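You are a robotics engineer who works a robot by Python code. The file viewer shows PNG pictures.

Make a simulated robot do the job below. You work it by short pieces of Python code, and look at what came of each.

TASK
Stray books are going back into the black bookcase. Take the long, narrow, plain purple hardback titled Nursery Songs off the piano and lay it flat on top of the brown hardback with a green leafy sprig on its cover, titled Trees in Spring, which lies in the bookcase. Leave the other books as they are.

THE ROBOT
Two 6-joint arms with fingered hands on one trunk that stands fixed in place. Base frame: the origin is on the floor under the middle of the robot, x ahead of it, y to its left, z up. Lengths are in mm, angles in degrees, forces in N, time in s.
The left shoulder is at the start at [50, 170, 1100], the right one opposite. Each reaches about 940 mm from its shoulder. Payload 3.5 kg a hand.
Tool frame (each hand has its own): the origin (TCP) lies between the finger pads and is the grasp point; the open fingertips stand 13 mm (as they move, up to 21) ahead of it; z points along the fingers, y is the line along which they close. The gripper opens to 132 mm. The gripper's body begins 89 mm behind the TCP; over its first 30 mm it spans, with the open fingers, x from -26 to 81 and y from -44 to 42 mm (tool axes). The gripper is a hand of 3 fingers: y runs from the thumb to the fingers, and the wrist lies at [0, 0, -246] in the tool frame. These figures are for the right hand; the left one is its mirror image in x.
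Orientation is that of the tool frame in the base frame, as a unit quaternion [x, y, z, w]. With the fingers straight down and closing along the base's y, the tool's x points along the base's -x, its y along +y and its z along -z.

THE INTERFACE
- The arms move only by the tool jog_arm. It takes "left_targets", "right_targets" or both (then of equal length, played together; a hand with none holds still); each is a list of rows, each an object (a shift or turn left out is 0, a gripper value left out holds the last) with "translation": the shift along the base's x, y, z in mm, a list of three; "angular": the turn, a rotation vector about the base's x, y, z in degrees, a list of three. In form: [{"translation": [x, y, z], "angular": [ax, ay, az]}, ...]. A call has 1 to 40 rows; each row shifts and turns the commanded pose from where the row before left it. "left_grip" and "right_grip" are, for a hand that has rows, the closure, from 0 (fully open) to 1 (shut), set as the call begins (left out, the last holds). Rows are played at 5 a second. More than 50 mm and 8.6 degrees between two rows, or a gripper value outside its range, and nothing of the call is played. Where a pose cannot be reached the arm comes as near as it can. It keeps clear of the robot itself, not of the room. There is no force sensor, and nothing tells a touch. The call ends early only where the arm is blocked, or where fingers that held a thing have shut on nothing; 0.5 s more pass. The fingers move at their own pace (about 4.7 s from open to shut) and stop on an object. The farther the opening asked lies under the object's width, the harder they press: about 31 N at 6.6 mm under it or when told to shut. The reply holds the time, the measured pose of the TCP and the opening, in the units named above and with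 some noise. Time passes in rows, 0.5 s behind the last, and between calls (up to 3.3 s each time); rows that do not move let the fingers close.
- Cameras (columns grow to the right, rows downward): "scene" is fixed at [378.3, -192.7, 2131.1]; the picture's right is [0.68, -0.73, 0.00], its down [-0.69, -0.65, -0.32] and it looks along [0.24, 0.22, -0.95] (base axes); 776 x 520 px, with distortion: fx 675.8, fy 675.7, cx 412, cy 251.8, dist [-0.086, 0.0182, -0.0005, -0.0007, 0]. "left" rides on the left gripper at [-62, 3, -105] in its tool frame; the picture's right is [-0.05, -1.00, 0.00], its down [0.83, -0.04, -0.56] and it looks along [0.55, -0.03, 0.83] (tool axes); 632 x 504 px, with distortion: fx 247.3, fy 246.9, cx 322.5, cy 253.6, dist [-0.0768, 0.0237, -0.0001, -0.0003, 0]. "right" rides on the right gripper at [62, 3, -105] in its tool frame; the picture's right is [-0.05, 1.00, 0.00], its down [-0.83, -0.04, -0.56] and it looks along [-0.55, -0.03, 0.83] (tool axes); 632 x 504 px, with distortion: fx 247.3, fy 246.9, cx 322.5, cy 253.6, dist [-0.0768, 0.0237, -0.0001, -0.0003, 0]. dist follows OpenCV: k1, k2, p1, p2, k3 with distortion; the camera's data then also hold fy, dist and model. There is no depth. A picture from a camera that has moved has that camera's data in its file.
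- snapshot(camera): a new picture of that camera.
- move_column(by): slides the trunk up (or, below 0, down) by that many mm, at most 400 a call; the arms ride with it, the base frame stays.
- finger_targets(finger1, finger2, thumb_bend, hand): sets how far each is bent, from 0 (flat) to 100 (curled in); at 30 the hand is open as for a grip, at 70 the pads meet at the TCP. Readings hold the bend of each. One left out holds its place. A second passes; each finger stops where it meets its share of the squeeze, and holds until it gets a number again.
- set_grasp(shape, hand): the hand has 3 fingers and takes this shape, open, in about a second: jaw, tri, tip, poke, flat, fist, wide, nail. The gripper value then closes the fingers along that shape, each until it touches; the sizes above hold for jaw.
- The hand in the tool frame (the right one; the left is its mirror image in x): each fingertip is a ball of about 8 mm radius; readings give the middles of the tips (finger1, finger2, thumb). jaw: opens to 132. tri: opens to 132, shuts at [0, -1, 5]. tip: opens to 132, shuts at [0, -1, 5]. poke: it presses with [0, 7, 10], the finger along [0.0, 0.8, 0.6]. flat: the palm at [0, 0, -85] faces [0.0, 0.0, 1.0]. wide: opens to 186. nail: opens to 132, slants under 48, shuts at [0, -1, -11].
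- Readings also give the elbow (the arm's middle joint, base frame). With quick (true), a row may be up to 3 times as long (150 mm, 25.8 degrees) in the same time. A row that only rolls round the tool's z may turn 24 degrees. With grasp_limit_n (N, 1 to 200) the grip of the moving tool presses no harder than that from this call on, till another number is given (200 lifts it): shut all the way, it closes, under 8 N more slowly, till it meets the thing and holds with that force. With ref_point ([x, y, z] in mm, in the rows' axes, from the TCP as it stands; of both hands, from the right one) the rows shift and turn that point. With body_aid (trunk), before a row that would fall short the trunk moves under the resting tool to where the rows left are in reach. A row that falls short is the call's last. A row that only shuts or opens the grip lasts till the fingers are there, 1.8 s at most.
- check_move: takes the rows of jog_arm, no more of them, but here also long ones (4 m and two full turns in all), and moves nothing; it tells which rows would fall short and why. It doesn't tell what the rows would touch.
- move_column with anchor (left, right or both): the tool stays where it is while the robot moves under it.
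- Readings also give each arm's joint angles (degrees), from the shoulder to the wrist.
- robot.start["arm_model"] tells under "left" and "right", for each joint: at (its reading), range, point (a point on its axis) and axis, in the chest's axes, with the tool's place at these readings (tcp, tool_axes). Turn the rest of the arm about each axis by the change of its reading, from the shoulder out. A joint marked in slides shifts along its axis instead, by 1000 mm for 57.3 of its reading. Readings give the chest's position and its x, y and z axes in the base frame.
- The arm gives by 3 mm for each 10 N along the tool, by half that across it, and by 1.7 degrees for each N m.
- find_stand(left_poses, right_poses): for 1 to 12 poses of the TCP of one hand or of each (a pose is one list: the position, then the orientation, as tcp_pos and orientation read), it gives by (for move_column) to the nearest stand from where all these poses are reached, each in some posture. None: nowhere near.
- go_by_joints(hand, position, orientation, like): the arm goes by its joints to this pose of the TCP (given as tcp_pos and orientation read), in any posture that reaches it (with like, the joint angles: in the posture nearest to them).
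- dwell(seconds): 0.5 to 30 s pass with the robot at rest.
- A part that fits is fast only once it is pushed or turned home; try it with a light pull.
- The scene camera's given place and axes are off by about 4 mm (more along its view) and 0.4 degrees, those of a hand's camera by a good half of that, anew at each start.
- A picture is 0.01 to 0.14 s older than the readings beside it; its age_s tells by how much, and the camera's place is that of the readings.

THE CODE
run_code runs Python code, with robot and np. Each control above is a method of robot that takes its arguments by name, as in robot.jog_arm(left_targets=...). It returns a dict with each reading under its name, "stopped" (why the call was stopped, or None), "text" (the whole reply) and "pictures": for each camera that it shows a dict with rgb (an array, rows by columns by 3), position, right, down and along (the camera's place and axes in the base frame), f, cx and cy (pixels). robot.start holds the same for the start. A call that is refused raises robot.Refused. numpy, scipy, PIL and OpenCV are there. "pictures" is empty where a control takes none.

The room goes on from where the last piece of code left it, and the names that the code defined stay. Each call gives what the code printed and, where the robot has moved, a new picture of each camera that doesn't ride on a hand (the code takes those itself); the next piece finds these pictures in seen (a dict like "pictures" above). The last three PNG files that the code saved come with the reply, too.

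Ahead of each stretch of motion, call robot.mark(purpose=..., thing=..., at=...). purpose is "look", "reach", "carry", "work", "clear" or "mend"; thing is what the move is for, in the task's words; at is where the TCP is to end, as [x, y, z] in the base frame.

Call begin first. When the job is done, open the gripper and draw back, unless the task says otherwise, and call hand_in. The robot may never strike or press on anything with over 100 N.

Request:
begin()

```text
The code runs in /workdir/runs/start0.
clock: 0.0
left_tcp_pos: [585.1, 328.8, 1118.7]
left_orientation: [0.001, 1.0, 0.001, 0.003]
left_width: 131.7
left_shape: jaw
left_bend: [30.0, 30.0, 30.0]
left_fingertips: [[-12.0, 74.3, 5.0], [11.6, 74.2, 4.6], [-0.4, -75.0, 3.8]]
left_joint angles: [16.5, 115.6, 0.0, 11.2, 0.0, -115.2, 73.5]
left_elbow: [497.2, 300.3, 1322.9]
right_tcp_pos: [580.4, -166.9, 1104.4]
right_orientation: [0.0, 1.0, 0.001, 0.003]
right_width: 131.8
right_shape: jaw
right_bend: [30.0, 30.0, 30.0]
right_fingertips: [[11.5, 73.4, 4.7], [-11.6, 74.2, 5.0], [0.0, -75.0, 4.0]]
right_joint angles: [-0.4, 115.5, 0.0, 9.6, 0.0, -115.2, -89.6]
right_elbow: [489.9, -164.5, 1308.9]
trunk travel left (down, up): [-585.0, 125.0]
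chest position: [0.3, -0.1, 1099.0]
chest axes: [[1.0, -0.0002, -0.0002], [0.0002, 1.0, -0.0002], [0.0002, 0.0002, 1.0]]
at 0 s; pictures: scene
```

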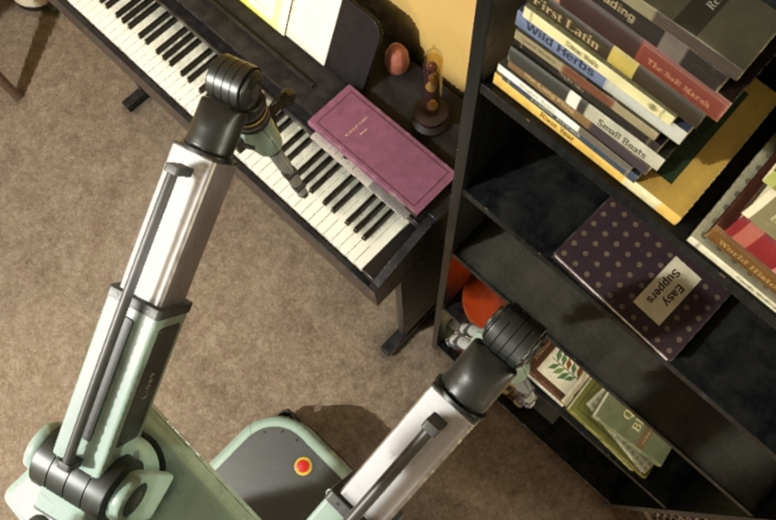

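```python
from PIL import Image
import json
print(robot.start.keys())
print(robot.start['arm_model'])
P={}
for c in ['scene','left','right']:
    r=robot.snapshot(camera=c)
    p=r['pictures'][c]; P[c]=p
    print(c,{k:v for k,v in p.items() if k!='rgb'})
    im=Image.fromarray(p['rgb']); im=im.resize((im.width*2,im.height*2),Image.LANCZOS); im.save(c+'0.png')
```

```text
dict_keys(['stopped', 'text', 'clock', 'left_tcp_pos', 'left_orientation', 'left_width', 'left_shape', 'left_bend', 'left_fingertips', 'left_joint angles', 'left_elbow', 'right_tcp_pos', 'right_orientation', 'right_width', 'right_shape', 'right_bend', 'right_fingertips', 'right_joint angles', 'right_elbow', 'trunk travel left (down, up)', 'chest position', 'chest axes', 'pictures', 'arm_model'])
{'left': {'at': [16.47, 115.57, 0.01, 11.22, -0.01, -115.17, 73.51], 'range': [[-107.0, 107.0], [38.0, 138.0], [0.0, 0.0], [0.0, 16.0], [-164.0, 164.0], [-115.0, 115.0], [-172.0, 172.0]], 'point': [[49.8, 169.8, -129.3], [49.8, 169.8, 0.7], [309.3, 246.5, 130.3], [496.0, 301.7, 223.5], [496.0, 301.7, 223.5], [582.5, 327.3, 266.7], [583.0, 327.4, 201.7]], 'axis': [[-0.0002, -0.0002, 1.0], [0.2835, -0.959, -0.0001], [0.0, 0.0, 0.0], [0.865, 0.2557, 0.4318], [-0.865, -0.2557, -0.4318], [0.2836, -0.959, -0.0002], [-0.0069, -0.0023, 1.0]], 'slides': [False, False, False, True, False, False, False], 'tcp': [584.2, 327.8, 20.4], 'tool_axes': [[-1.0, 0.0002, -0.0069], [0.0002, 1.0, 0.0023], [0.0069, 0.0023, -1.0]]}, 'right': {'at': [-0.41, 115.52, 0.0, 9.56, 0.0, -115.17, -89.57], 'range': [[-107.0, 107.0], [38.0, 138.0], [0.0, 0.0], [0.0, 16.0], [-164.0, 164.0], [-115.0, 115.0], [-172.0, 172.0]], 'point': [[49.8, -170.2, -129.3], [49.8, -170.2, 0.7], [320.5, -168.3, 130.0], [489.2, -167.1, 210.5], [489.2, -167.1, 210.5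], [579.4, -166.5, 253.6], [579.8, -166.5, 188.6]], 'axis': [[0.0002, 0.0002, -1.0], [0.0071, -1.0, -0.0002], [0.0, 0.0, 0.0], [0.9023, 0.0063, 0.431], [0.9023, 0.0063, 0.431], [0.0071, -1.0, -0.0002], [0.0063, 0.0002, -1.0]], 'slides': [False, False, False, True, False, False, False], 'tcp': [580.9, -166.4, 7.3], 'tool_axes': [[-1.0, 0.0005, -0.0063], [0.0005, 1.0, 0.0002], [0.0063, 0.0002, -1.0]]}}
scene {'position': array([ 378.3, -192.7, 2131.1]), 'right': array([ 0.6821, -0.7313,  0.    ]), 'down': array([-0.6916, -0.6451, -0.3248]), 'along': array([ 0.2375,  0.2215, -0.9458]), 'f': 675.8, 'cx': 412.0, 'cy': 251.8, 'fy': 675.7, 'dist': array([-0.086 ,  0.0182, -0.0005, -0.0007,  0.    ]), 'model': 'radial', 'age_s': 0.106}
left {'position': array([ 645. ,  331.6, 1223.1]), 'right': array([ 0.0522, -0.9987, -0.0015]), 'down': array([-0.8338, -0.0445,  0.5502]), 'along': array([-0.5495, -0.0274, -0.835 ]), 'f': 247.3, 'cx': 322.5, 'cy': 253.6, 'fy': 246.9, 'dist': array([-0.0768,  0.0237, -0.0001, -0.0003,  0.    ]), 'model': 'radial', 'age_s': 0.126}
right {'position': array([ 519.5, -163.1, 1208.9]), 'right': array([0.0539, 0.9985, 0.0017]), 'down': array([ 0.827 , -0.0457,  0.5603]), 'along': array([ 0.5596, -0.0288, -0.8282]), 'f': 247.3, 'cx': 322.5, 'cy': 253.6, 'fy': 246.9, 'dist': array([-0.0768,  0.0237, -0.0001, -0.0003,  0.    ]), 'model': 'radial', 'age_s': 0.113}
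at 0 s; pictures: scene0.png, left0.png, right0.png
```

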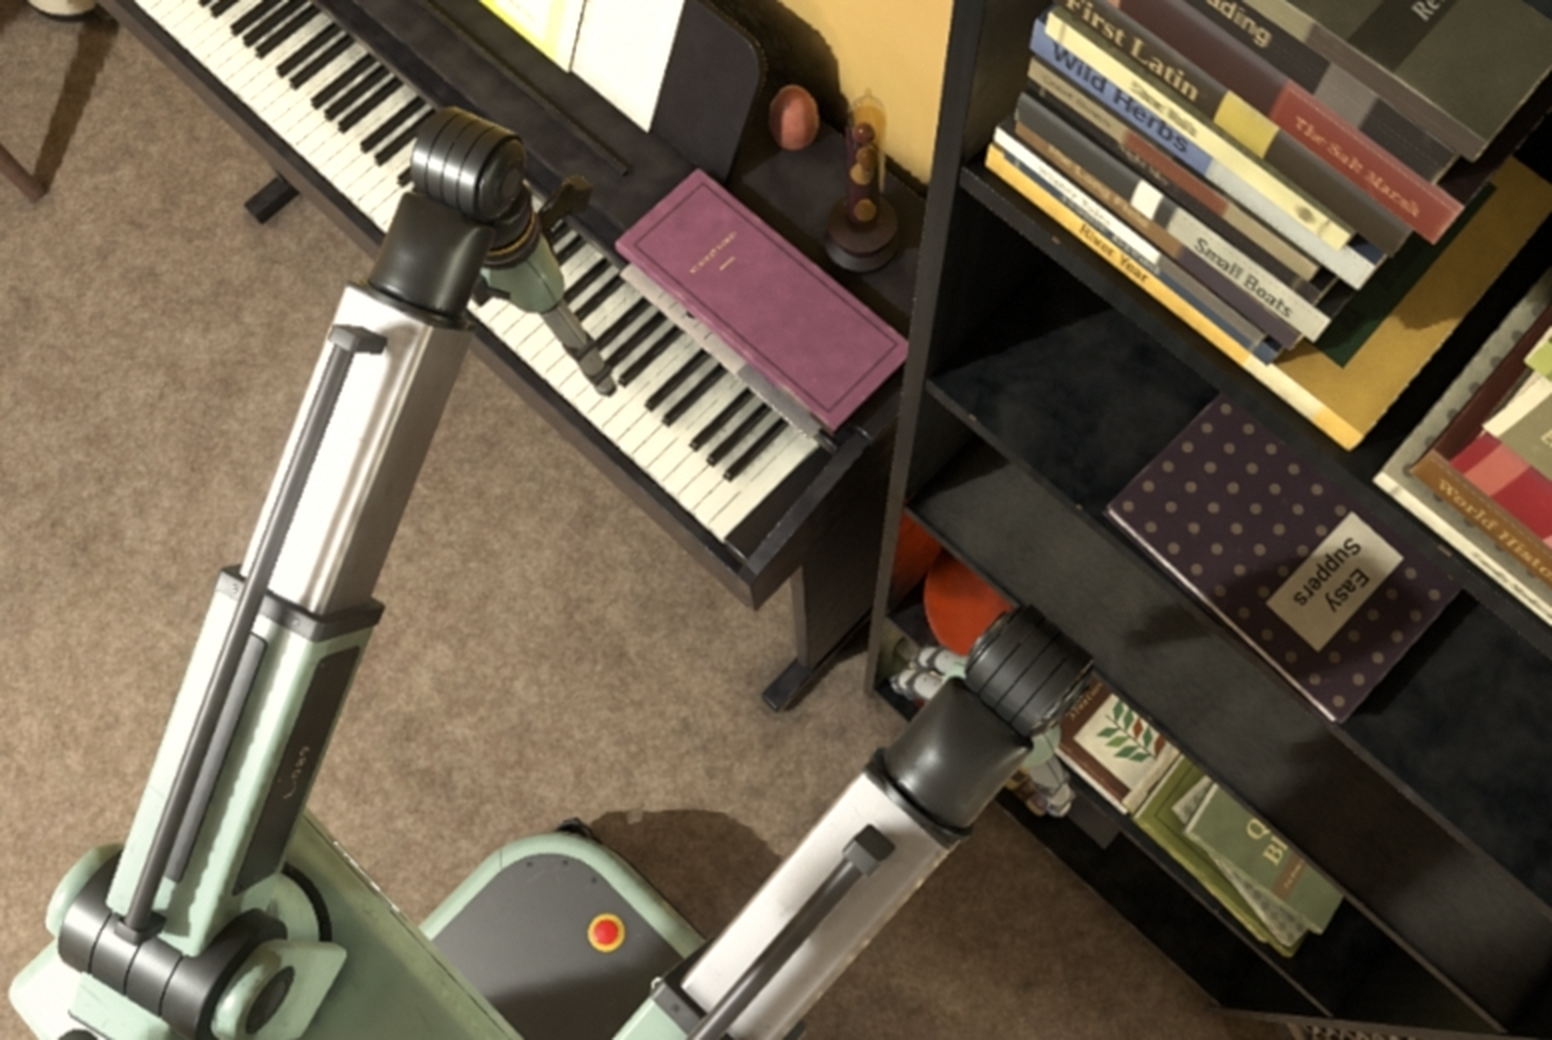

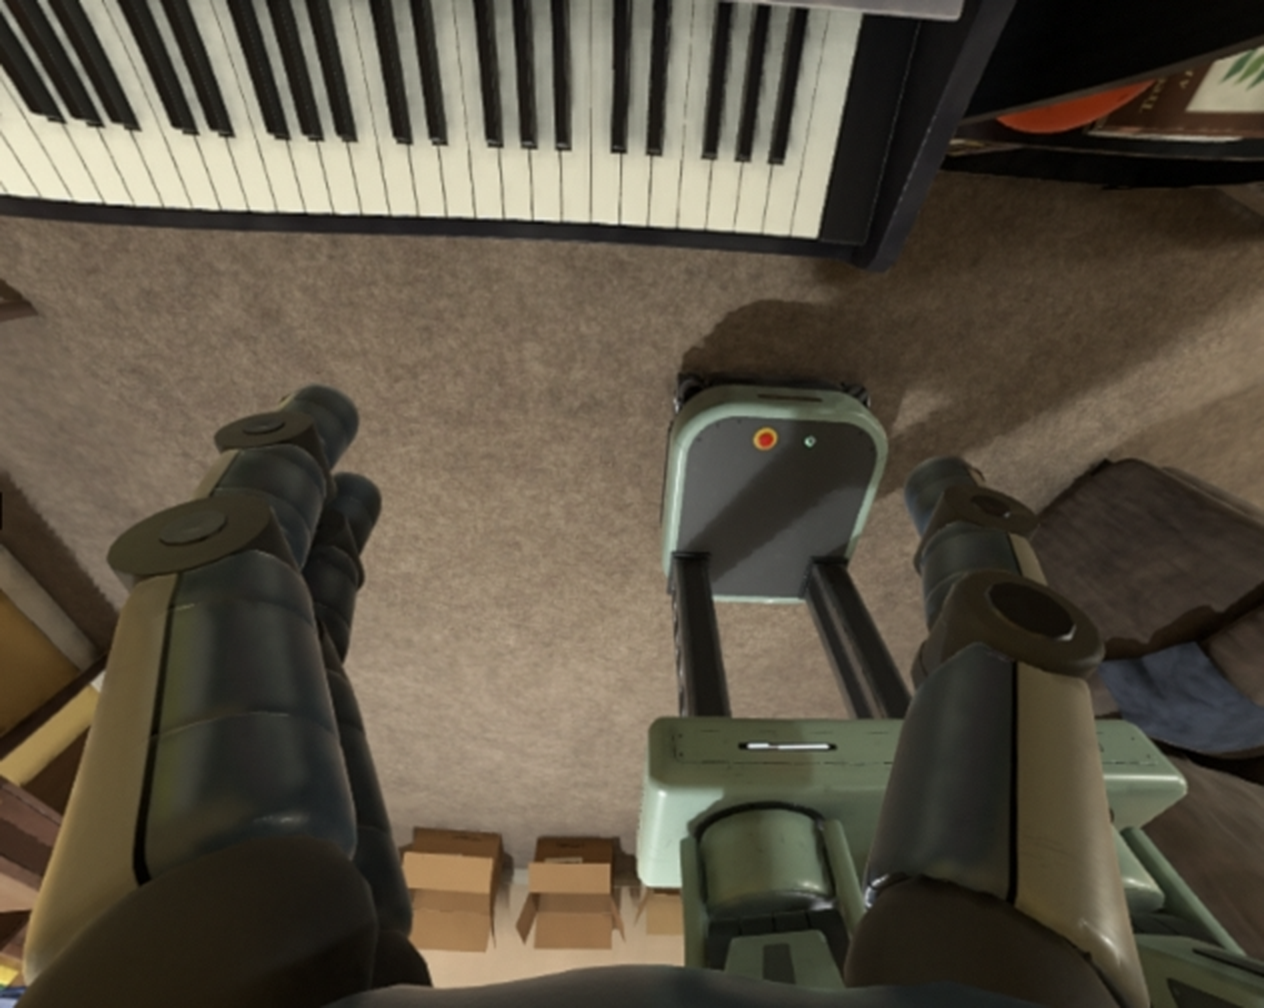

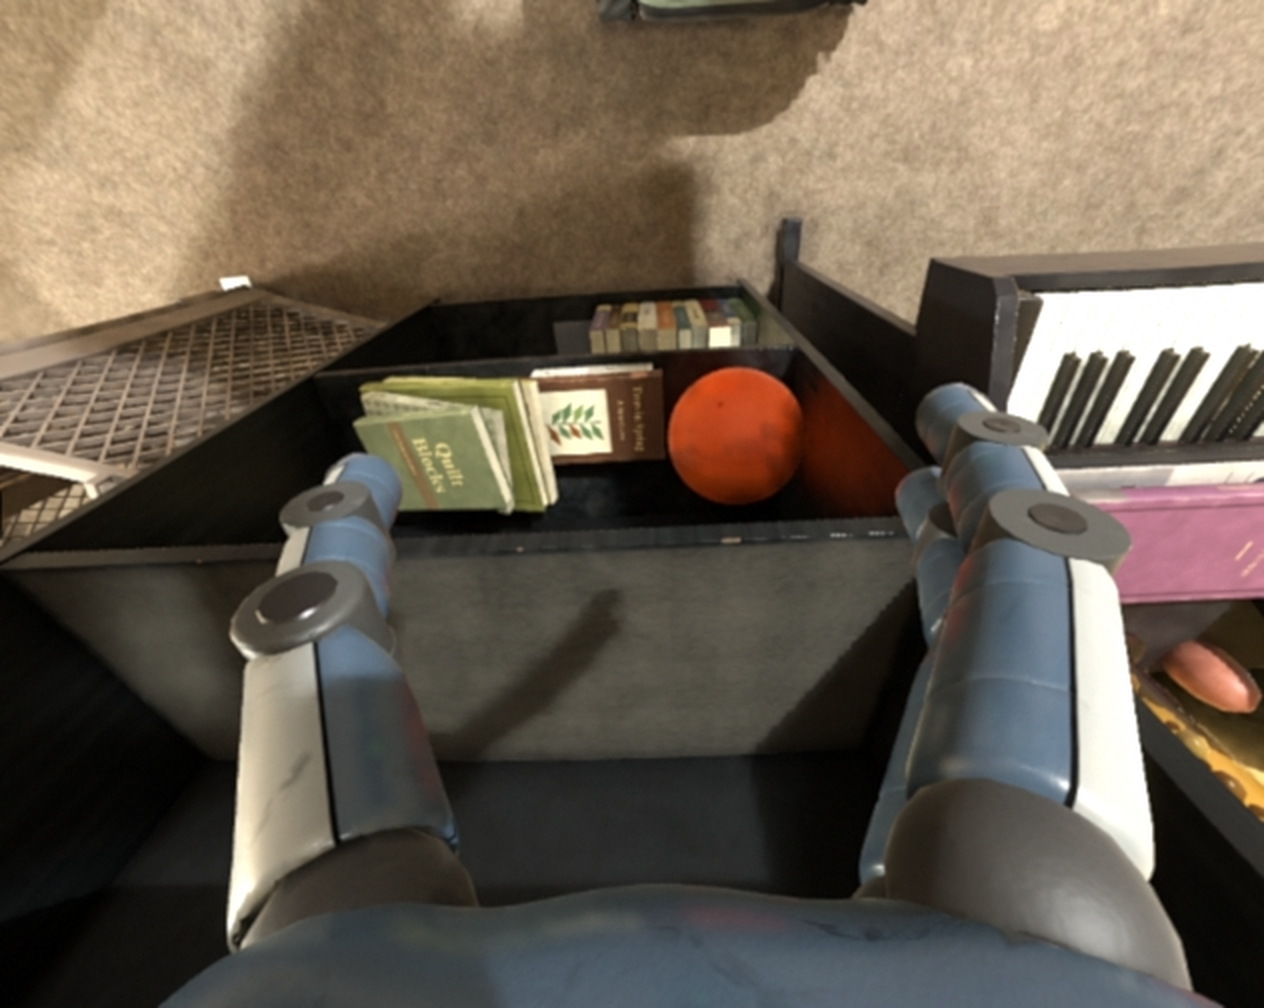

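```python
import cv2
from scipy.spatial.transform import Rotation as Rot
def K(p): return np.array([[p['f'],0,p['cx']],[0,p['fy'],p['cy']],[0,0,1]])
def Rm(p): return np.array([p['right'],p['down'],p['along']])
def ray(p,u,v):
    n=cv2.undistortPointsIter(np.array([[[u,v]]],float),K(p),np.array(p['dist']),None,None,(3,100,1e-9))[0,0]
    d=Rm(p).T@np.array([n[0],n[1],1]); return np.array(p['position'],float),d/np.linalg.norm(d)
def onz(p,u,v,z):
    o,d=ray(p,u,v); return o+d*(z-o[2])/d[2]
def onx(p,u,v,x):
    o,d=ray(p,u,v); return o+d*(x-o[0])/d[0]
def ony(p,u,v,y):
    o,d=ray(p,u,v); return o+d*(y-o[1])/d[1]
def tri(*obs):
    A=np.zeros((3,3));b=np.zeros(3);rs=[]
    for p,u,v in obs:
        o,d=ray(p,u,v);M=np.eye(3)-np.outer(d,d);A+=M;b+=M@o;rs.append((o,M))
    X=np.linalg.solve(A,b); return X.round(1),[round(float(np.linalg.norm(M@(X-o))),1) for o,M in rs]
def proj(p,X):
    X=np.atleast_2d(np.array(X,float)); c=(X-p['position'])@Rm(p).T
    return cv2.projectPoints(c,np.zeros(3),np.zeros(3),K(p),np.array(p['dist']))[0].reshape(-1,2)
def crop(p,x0,y0,x1,y1,s,name,gamma=1,grid=10):
    a=p['rgb'][y0:y1,x0:x1].astype(float)/255
    a=(a**gamma*255).astype(np.uint8)
    a=cv2.resize(a,None,fx=s,fy=s,interpolation=cv2.INTER_CUBIC)
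    for x in range((x0//grid+1)*grid,x1,grid):
        X=int((x-x0+.5)*s); cv2.line(a,(X,0),(X,8),(0,255,255),1)
        if x%(2*grid)==0: cv2.putText(a,str(x),(X-12,20),0,.4,(0,255,255),1)
    for y in range((y0//grid+1)*grid,y1,grid):
        Y=int((y-y0+.5)*s); cv2.line(a,(0,Y),(8,Y),(0,255,255),1)
        if y%(2*grid)==0: cv2.putText(a,str(y),(10,Y+4),0,.4,(0,255,255),1)
    Image.fromarray(a).save(name)
crop(P['scene'],290,60,480,250,6,'a.png',.7)
crop(P['right'],160,130,420,290,5,'b.png',.7)
crop(P['scene'],430,250,690,500,4,'c.png',.7)
```

```text
at 0 s; pictures: a.png, b.png, c.png
```

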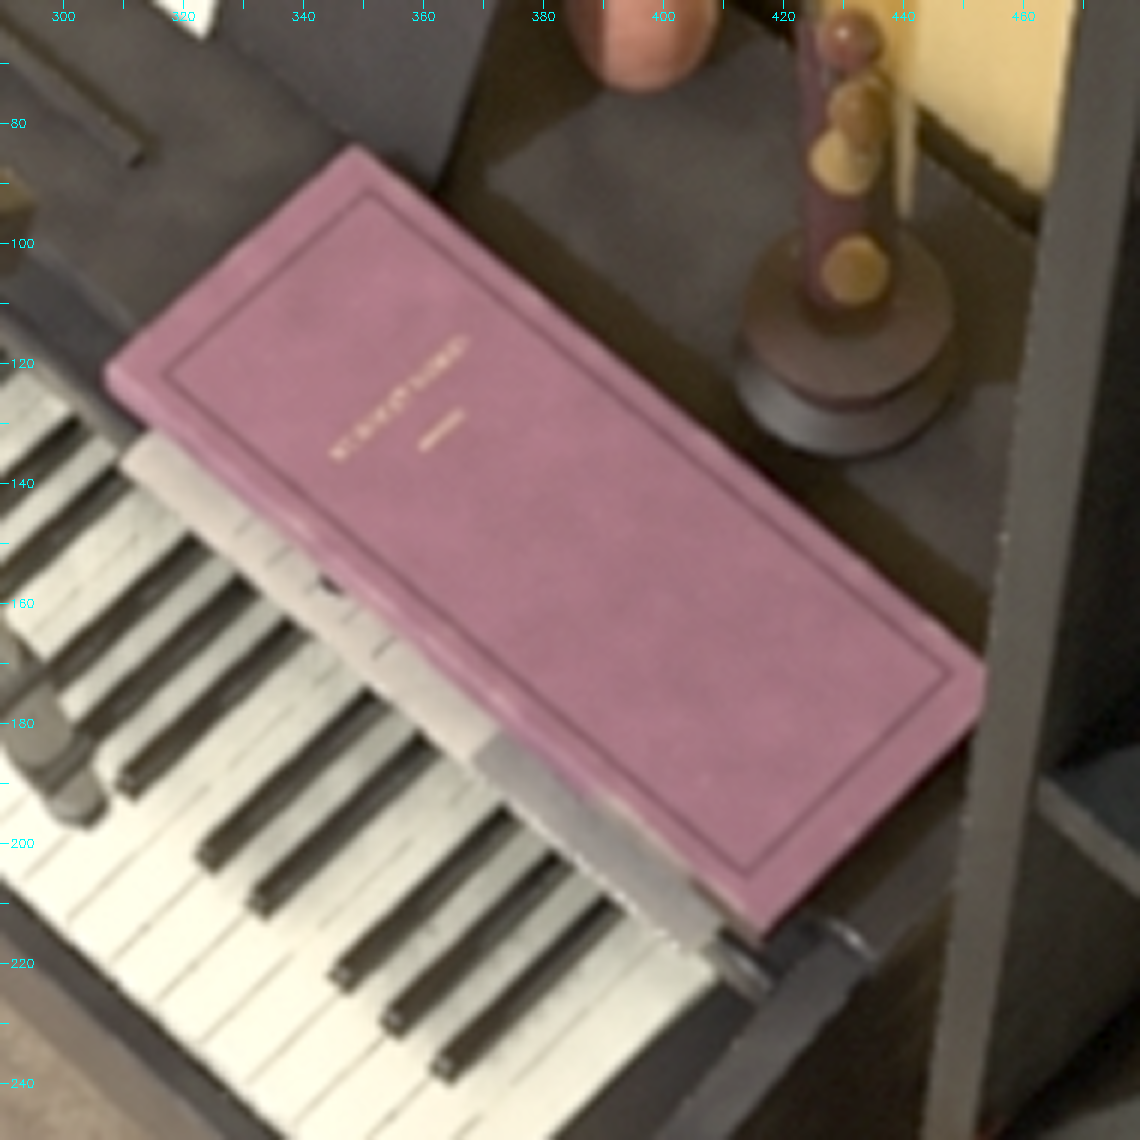

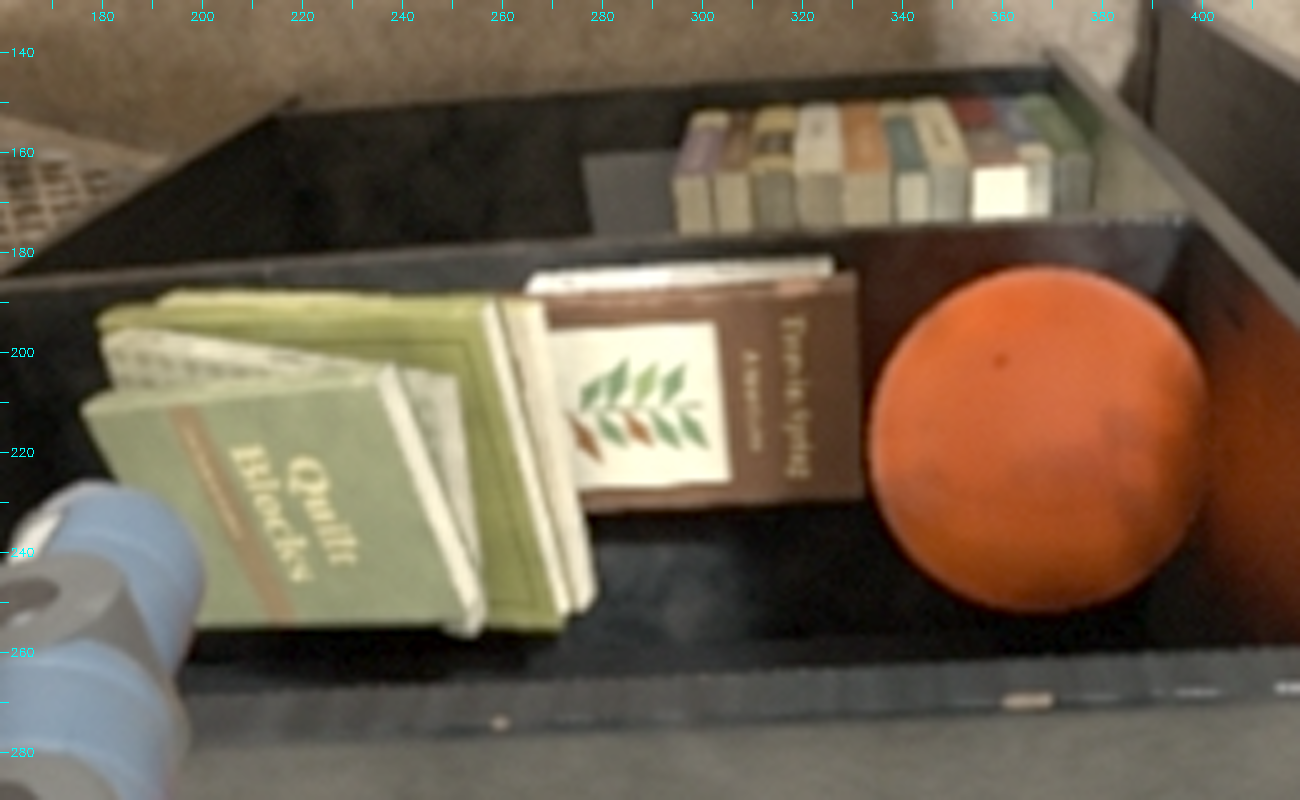

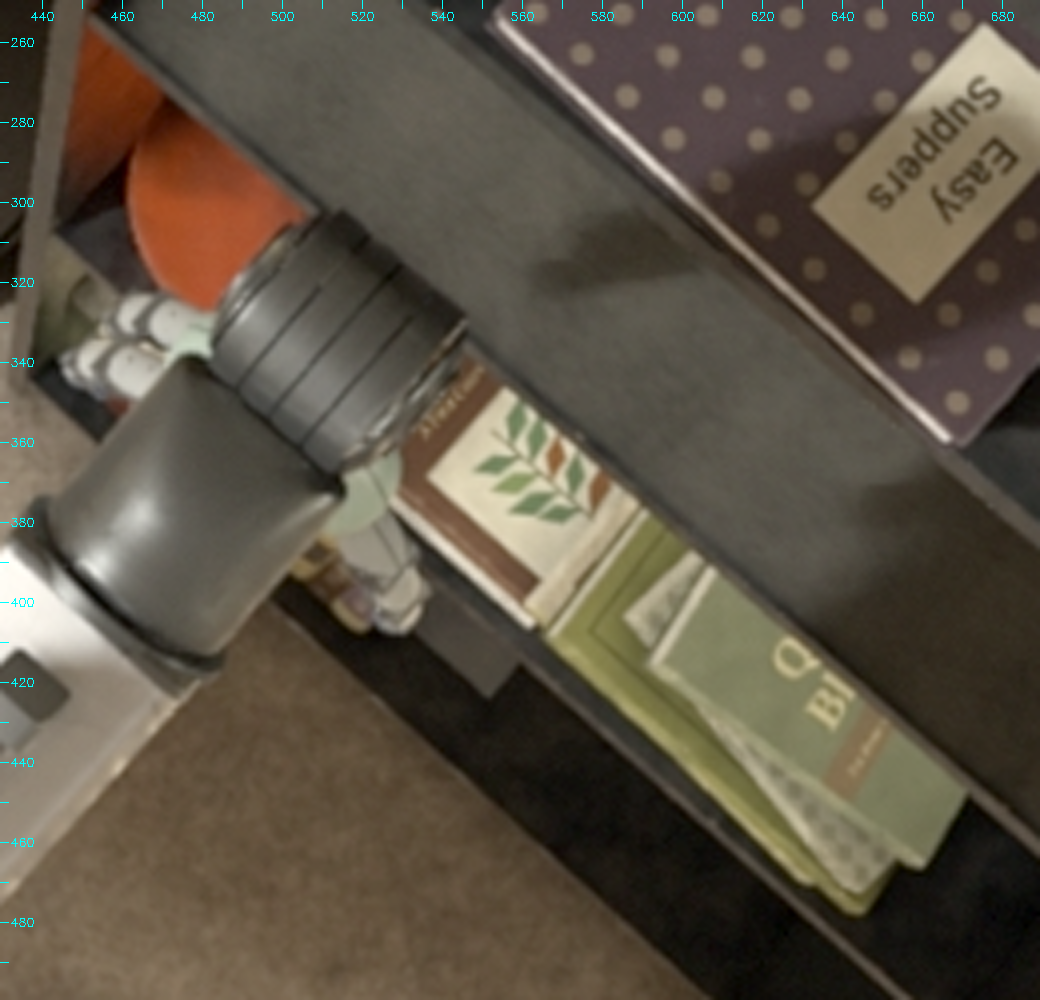

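```python
S,L,R=P['scene'],P['left'],P['right']
b=lambda X,Y:(R,160+X/5-.5,130+Y/5-.5)
c=lambda X,Y:(S,430+X/4-.5,250+Y/4-.5)
a=lambda X,Y:(S,290+X/6-.5,60+Y/6-.5)
h=lambda p,X,Y:(p,X/2-.5,Y/2-.5)
print('panel',tri(b(717,323),c(428,477)))
print('redleaf',tri(b(638,430),c(556,457)))
print('quilt nl',tri(b(385,370),c(652,662)))
print('quilt nr',tri(b(82,408),c(922,868)))
print('olive nl',tri(b(485,302),c(548,635)))
print('olive nr',tri(b(98,317),c(860,915)))
print('shelf fl',tri(b(1190,217),c(57,230)))
print('bottom fl',tri(b(1052,65),c(30,375)))
print('key corner',tri(h(S,724,541),h(L,817,238),h(R,1041,295)))
print('piano corner',tri(h(S,752,578),h(L,880,265),h(R,1003,279)))
crop(R,480,170,632,370,6,'a.png',.8)
crop(L,380,0,632,130,5,'b.png',.6)
crop(S,400,60,776,400,3,'c.png',.5,20)
```

```text
panel (array([ 768. , -233.1,  531.2]), [2.0, 2.0])
redleaf (array([ 822.1, -281.8,  554.6]), [0.8, 0.8])
quilt nl (array([ 746.8, -388.9,  632.9]), [1.1, 1.1])
quilt nr (array([ 768.9, -574.2,  601.7]), [0.4, 0.4])
olive nl (array([ 725.9, -340.4,  602.6]), [1.5, 1.5])
olive nr (array([ 735.2, -575. ,  555.8]), [1.5, 1.5])
shelf fl (array([723.1,  29.2, 539. ]), [4.4, 4.4])
bottom fl (array([717.9,  25.6, 112.8]), [5.0, 5.0])
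key corner (array([618.7, 183.9, 754.4]), [3.7, 1.8, 4.0])
piano corner (array([603.6, 130.6, 772.6]), [6.6, 2.1, 6.7])
at 0 s; pictures: a.png, b.png, c.png
```

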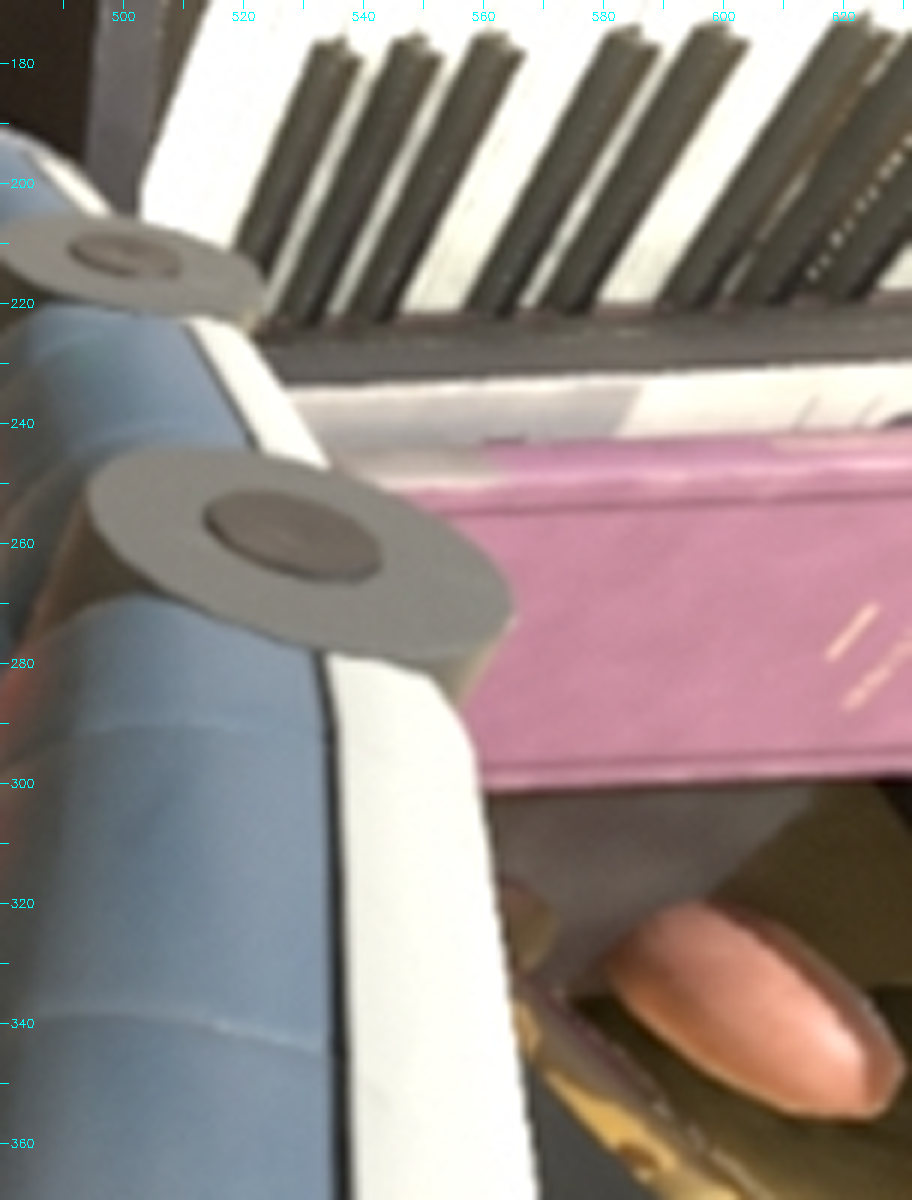

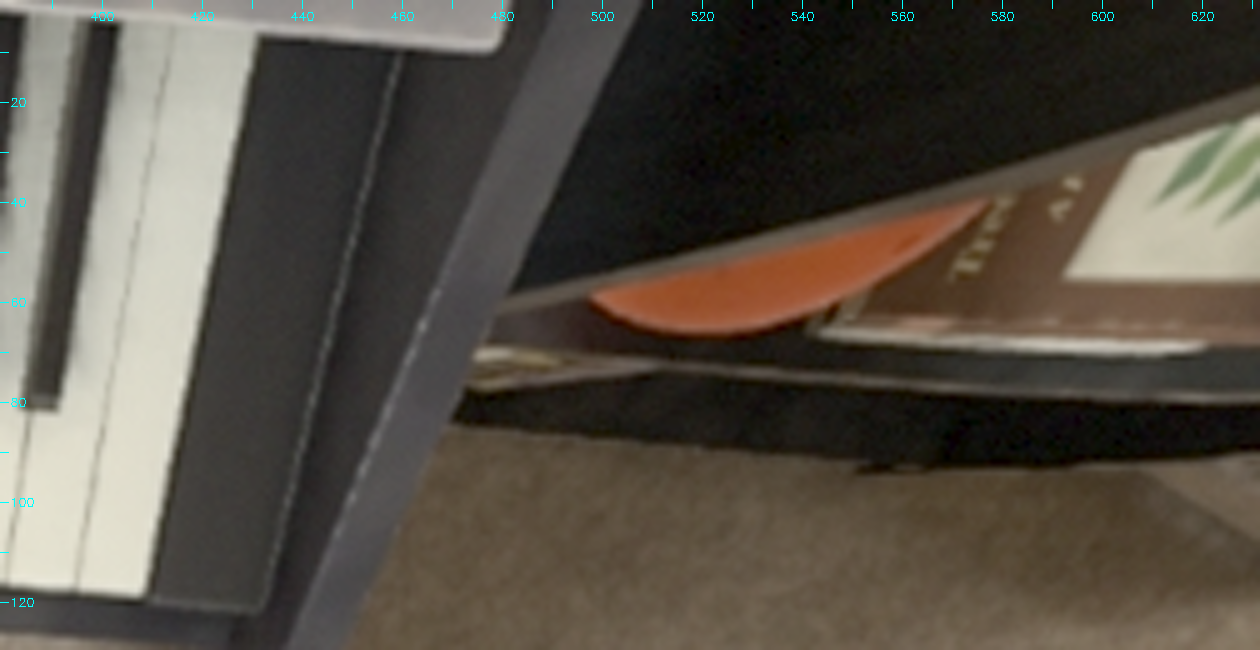

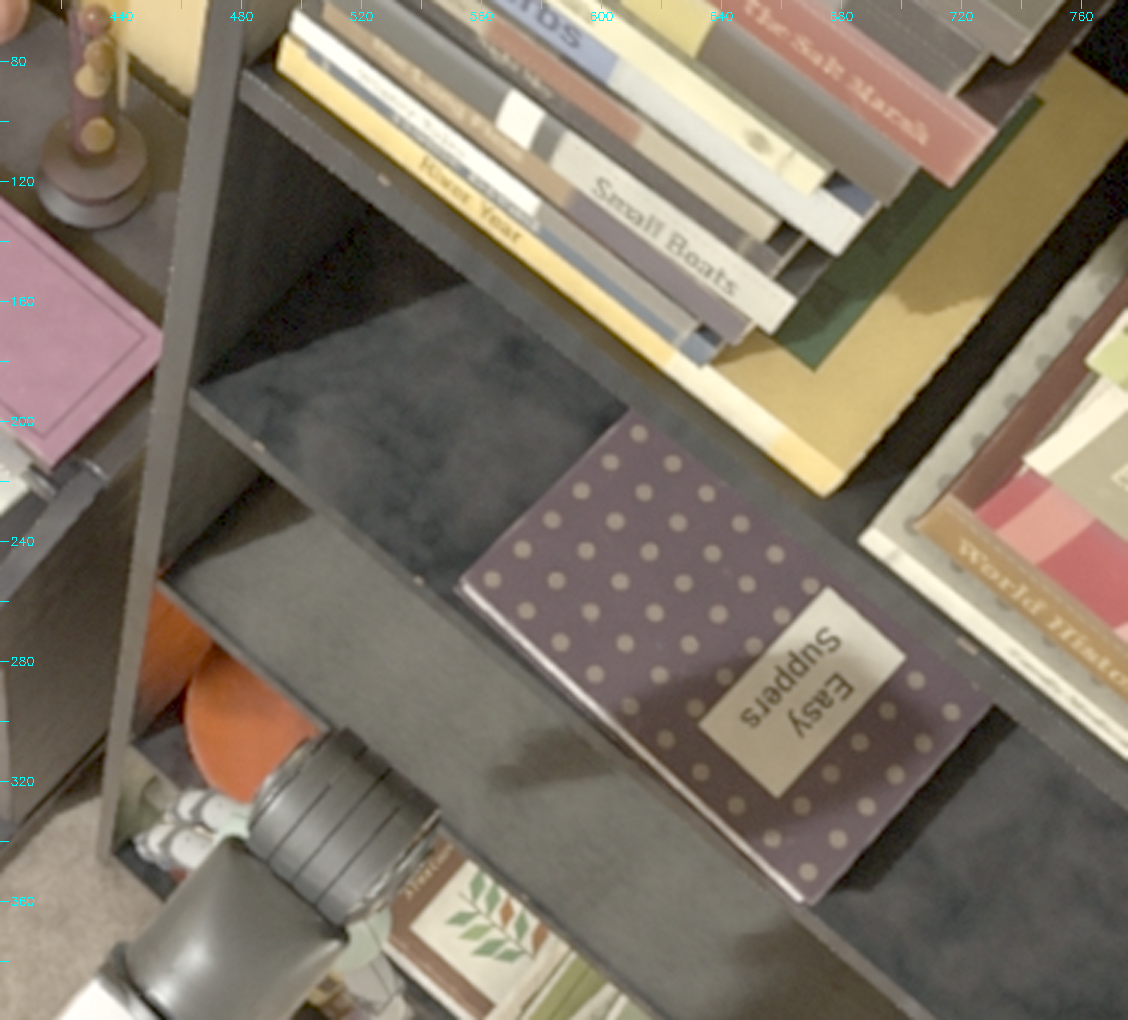

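```python
lb=lambda X,Y:(L,380+X/5-.5,Y/5-.5)
ra=lambda X,Y:(R,480+X/6-.5,170+Y/6-.5)
sc=lambda X,Y:(S,400+X/3-.5,60+Y/3-.5)
print('panel',tri(b(717,323),c(428,477),lb(1065,277)))
print('white corner',tri(b(832,260),lb(808,335)))
print('leaf',tri(b(685,362),c(473,470),lb(1152,207)))
print('txt far',tri(ra(828,660),a(465,413)))
print('txt near',tri(ra(877,606),a(420,450)))
print('mag',tri(ra(642,378),a(468,765)))
for z in (830,850,870):
    print(z,[onz(*a(*q),z).round() for q in [(108,368),(356,143),(1000,680),(765,935),(122,465),(700,950)]])
for x in (720,740,760):
    print(x,[onx(*sc(*q),x).round() for q in [(245,70),(192,388),(160,578),(130,742),(112,850)]])
    print('  R',[onx(*h(R,*q),x).round() for q in [(900,533),(900,517),(0,567),(10,550),(795,347),(318,373),(741,286),(436,305)]])
print(onz(*h(S,868,693),0),onz(*h(R,741,280),0),onz(*h(R,436,299),0))
```

```text
panel (array([ 753.4, -230.4,  581.4]), [4.7, 3.4, 1.5])
white corner (array([ 735.3, -164.7,  540.8]), [2.2, 2.2])
leaf (array([ 774.1, -248.3,  581.6]), [3.5, 2.2, 1.4])
txt far (array([822. , 351.8, 891.1]), [2.3, 2.3])
txt near (array([801.5, 353. , 890.8]), [2.0, 2.0])
mag (array([732.8, 265.2, 870.1]), [2.5, 2.5])
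830 [array([771., 487., 830.]), array([900., 488., 830.]), array([899., 164., 830.]), array([771., 159., 830.]), array([746., 454., 830.]), array([751., 172., 830.])]
850 [array([765., 476., 850.]), array([892., 477., 850.]), array([891., 159., 850.]), array([765., 154., 850.]), array([741., 444., 850.]), array([745., 166., 850.])]
870 [array([759., 466., 870.]), array([884., 467., 870.]), array([883., 153., 870.]), array([759., 148., 870.]), array([735., 434., 870.]), array([740., 160., 870.])]
720 [array([ 720.,   26., 1518.]), array([ 720.,   25., 1248.]), array([720.,  25., 970.]), array([720.,  25., 566.]), array([720.,  24., 133.])]
  R [array([720.,  -7., 955.]), array([720.,   1., 937.]), array([ 720., -646.,  951.]), array([ 720., -663.,  930.]), array([720.,  31., 536.]), array([ 720., -651.,  521.]), array([720.,  33.,  73.]), array([ 720., -639.,   68.])]
740 [array([ 740.,   39., 1482.]), array([ 740.,   38., 1196.]), array([740.,  37., 902.]), array([740.,  38., 474.]), array([740.,  37.,  16.])]
  R [array([740.,   9., 930.]), array([740.,  17., 910.]), array([ 740., -694.,  925.]), array([ 740., -713.,  902.]), array([740.,  50., 469.]), array([ 740., -700.,  452.]), array([740.,  53., -41.]), array([ 740., -686.,  -46.])]
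760 [array([ 760.,   52., 1446.]), array([ 760.,   51., 1144.]), array([760.,  50., 834.]), array([760.,  51., 383.]), array([ 760.,   50., -101.])]
  R [array([760.,  25., 904.]), array([760.,  34., 883.]), array([ 760., -742.,  899.]), array([ 760., -763.,  874.]), array([760.,  69., 402.]), array([ 760., -749.,  384.]), array([ 760.,   72., -154.]), array([ 760., -733., -159.])]
[727.99146554  39.64378399   0.        ] [719.75868231  45.28520439   0.        ] [ 718.67143465 -663.34636547    0.        ]
at 0 s; pictures: none, as the robot has not moved
```

```python
def snap(cam,n=6):
    acc=None;pos=[];ax=[]
    for i in range(n):
        p=robot.snapshot(camera=cam)['pictures'][cam]
        acc=p['rgb'].astype(float) if acc is None else acc+p['rgb']
        pos.append(p['position']);ax.append(Rm(p))
    p=dict(p);p['rgb']=(acc/n).round().astype(np.uint8);p['position']=np.mean(pos,0)
    u,_,vt=np.linalg.svd(np.mean(ax,0));M=u@vt
    p['right'],p['down'],p['along']=M
    return p
S=snap('scene',10);R=snap('right',10);L=snap('left',10)
crop(S,285,85,365,165,14,'a.png',.55,5)
crop(S,380,170,460,250,14,'b.png',.55,5)
crop(S,225,80,325,205,9,'c.png',.7,5)
print('shelf back',onz(*h(R,600,759),957),onz(*h(R,860,748),957))
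for z in (560,580):
    print('brown',z,[onz(*b(*q),z).round() for q in [(857,287),(866,497),(595,512),(550,305)]])
# ball
o,d1=ray(*b(870,440));_,d2=ray(*b(1208,440));_,d3=ray(*b(1040,267));_,d4=ray(*b(1040,612))
print(np.degrees(np.arccos(d1@d2)),np.degrees(np.arccos(d3@d4)))
dc=(d1+d2+d3+d4);dc/=np.linalg.norm(dc);al=np.arccos(d1@d2)/2
t=(o[2]-538)/(np.sin(al)-dc[2]);print('ball',o+t*dc,t*np.sin(al), proj(S,o+t*dc),proj(L,o+t*dc))
```

```text
shelf back [ 979.58897394 -231.94641581  957.        ] [979.08262932  18.34854341 957.        ]
brown 560 [array([ 742., -151.,  560.]), array([ 871., -151.,  560.]), array([ 872., -313.,  560.]), array([ 743., -318.,  560.])]
brown 580 [array([ 736., -152.,  580.]), array([ 860., -151.,  580.]), array([ 861., -308.,  580.]), array([ 736., -314.,  580.])]
15.0867211653136 15.471583217763529
ball [807.60446314 -61.07936261 624.56842192] 86.56842191708184 [[497.18621824 298.36694   ]] [[544.33511252   6.59831959]]
at 0 s; pictures: a.png, b.png, c.png
```

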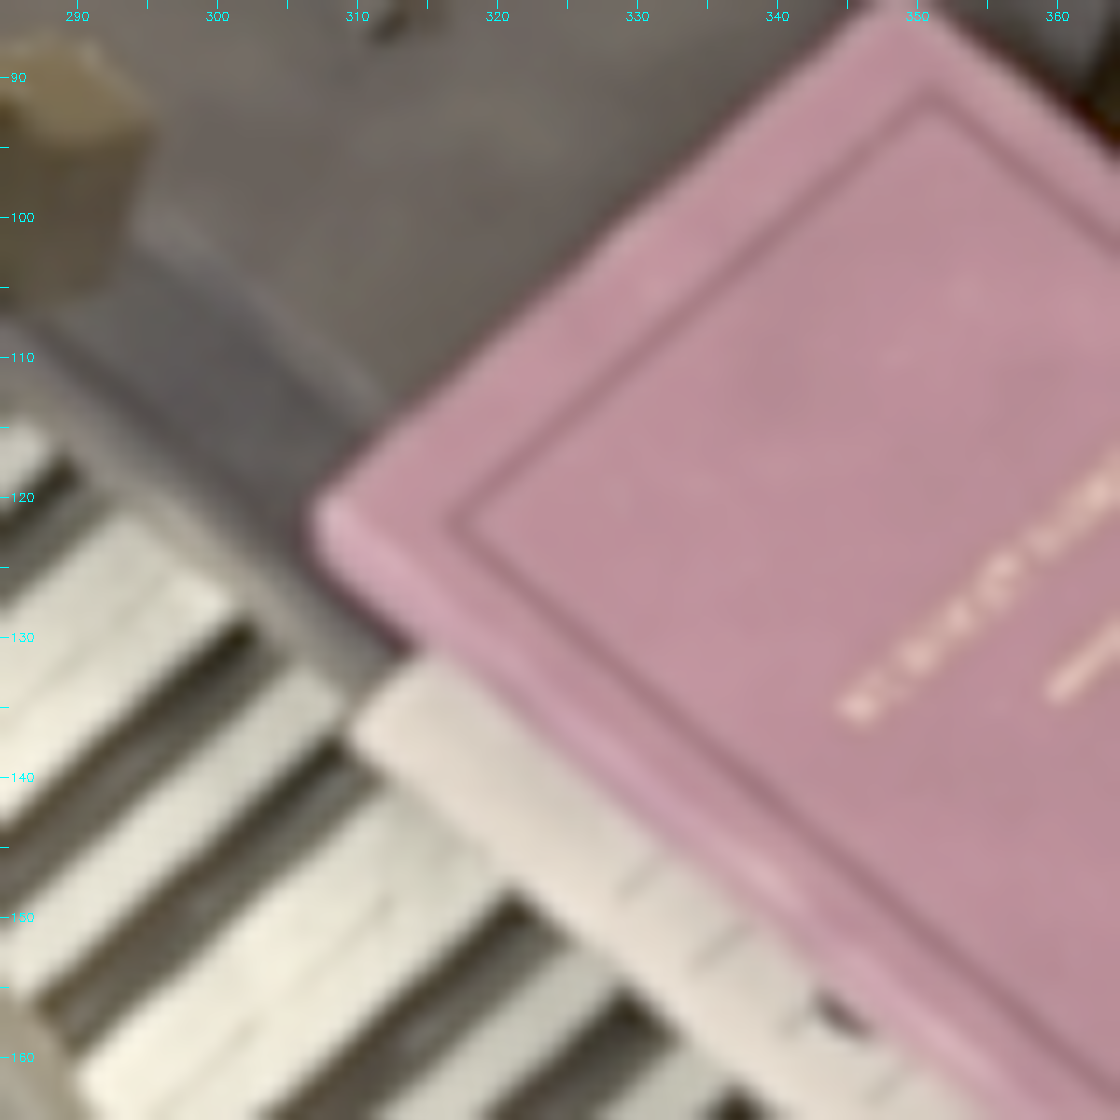

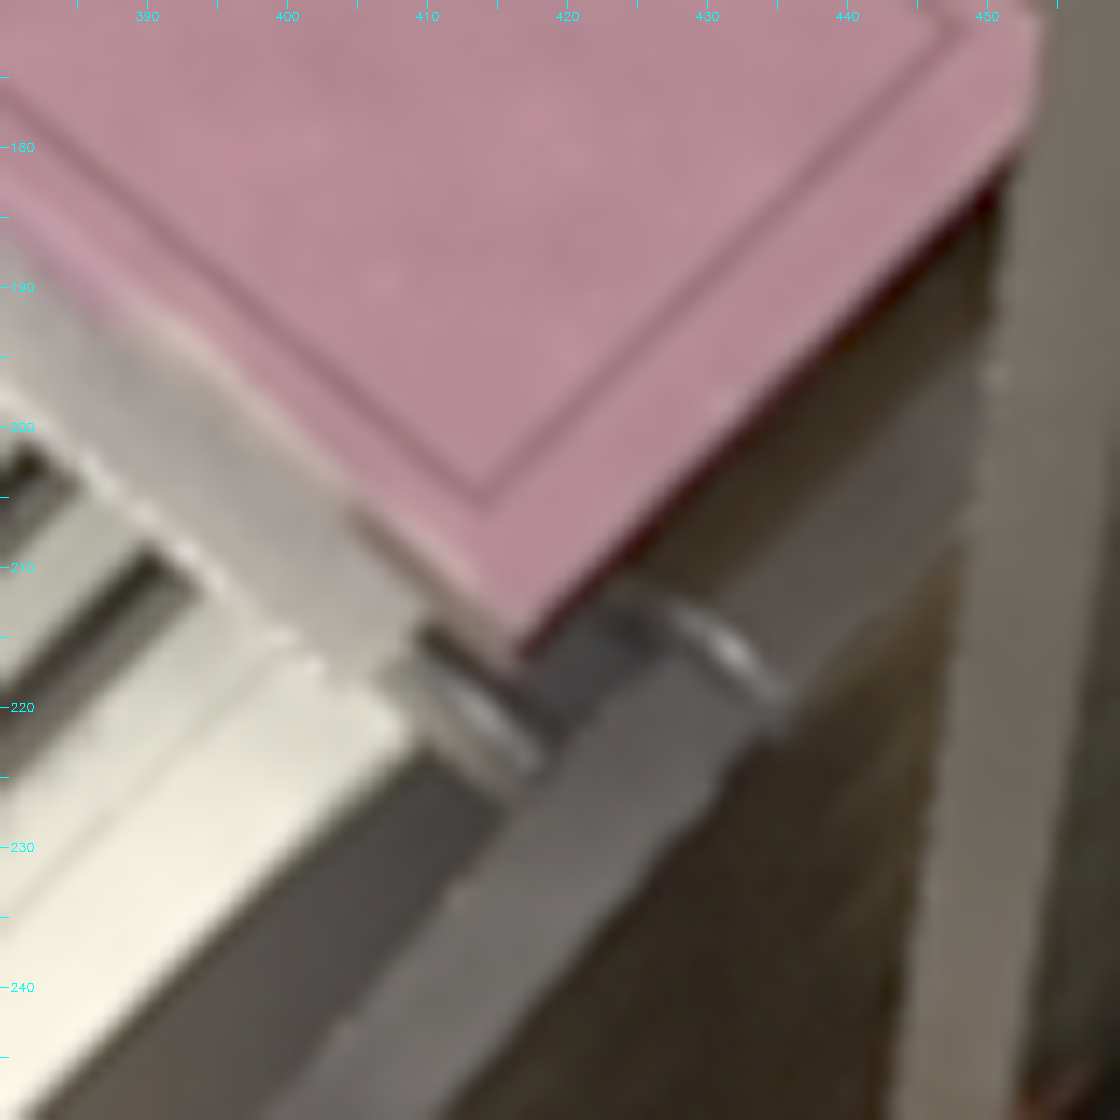

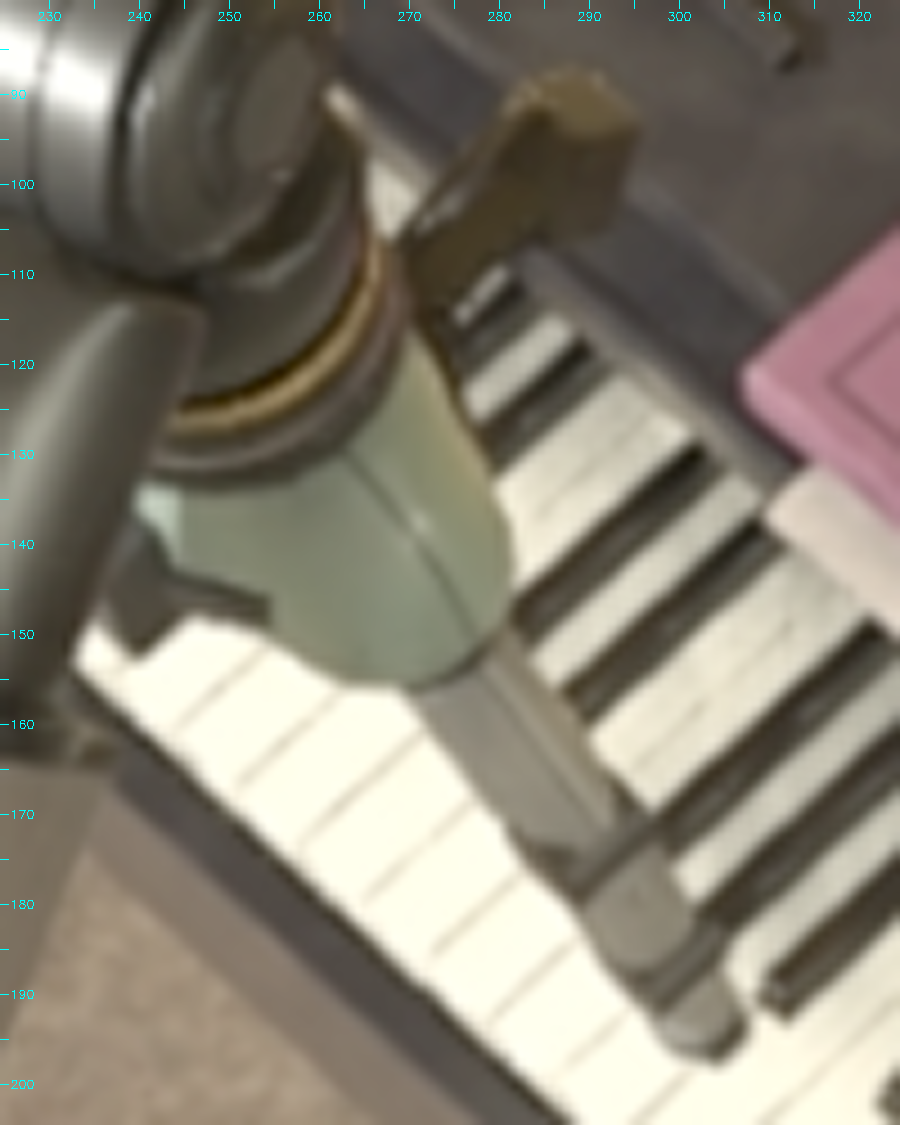

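```python
RT=dict(R);RT['position']=np.array([62,3,-105.])
Rr=Rot.from_quat(robot.start['right_orientation']).as_matrix()
for k in('right','down','along'): RT[k]=Rr.T@R[k]
print('f1 joints',onx(*h(RT,1057,517),22),onx(*h(RT,1002,425),21))
print('thumb joints',onx(*h(RT,297,597),11),onx(*h(RT,323,501),10))
print(proj(RT,[[12,74,5],[-12,74,5],[0,-75,4]])*2)
def frame(z,y):
    z=np.array(z,float);z/=np.linalg.norm(z);y=np.array(y,float);y-=z*(y@z);y/=np.linalg.norm(y)
    return Rot.from_matrix(np.array([np.cross(y,z),y,z]).T)
for x in (730,745,755,770,815):
    r=robot.find_stand(left_poses=[[x,170,880]+list(frame([0,0,-1],[-1,0,0]).as_quat())]);print(x,r['text'])
for x in (720,730,740,750):
    r=robot.find_stand(left_poses=[[x,300,880]+list(frame([0,0,-1],[-1,0,0]).as_quat())]);print(x,r['text'])
crop(R,220,170,340,270,10,'a.png',.7,5)
crop(S,520,330,620,430,10,'b.png',.7,5)
```

```text
f1 joints [ 22.          57.30941749 -51.74535652] [ 21.          69.03331957 -20.27933516]
thumb joints [ 11.         -55.55007323 -49.62773136] [ 10.         -69.11510871 -18.71219059]
[[947.12798329 414.0179685 ]
 [922.76740344 496.76226276]
 [362.52984667 486.02130022]]
730 by: None
745 by: None
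755 by: None
770 by: None
815 by: None
720 by: None
730 by: None
740 by: None
750 by: None
at 0 s; pictures: scene, a.png, b.png
```

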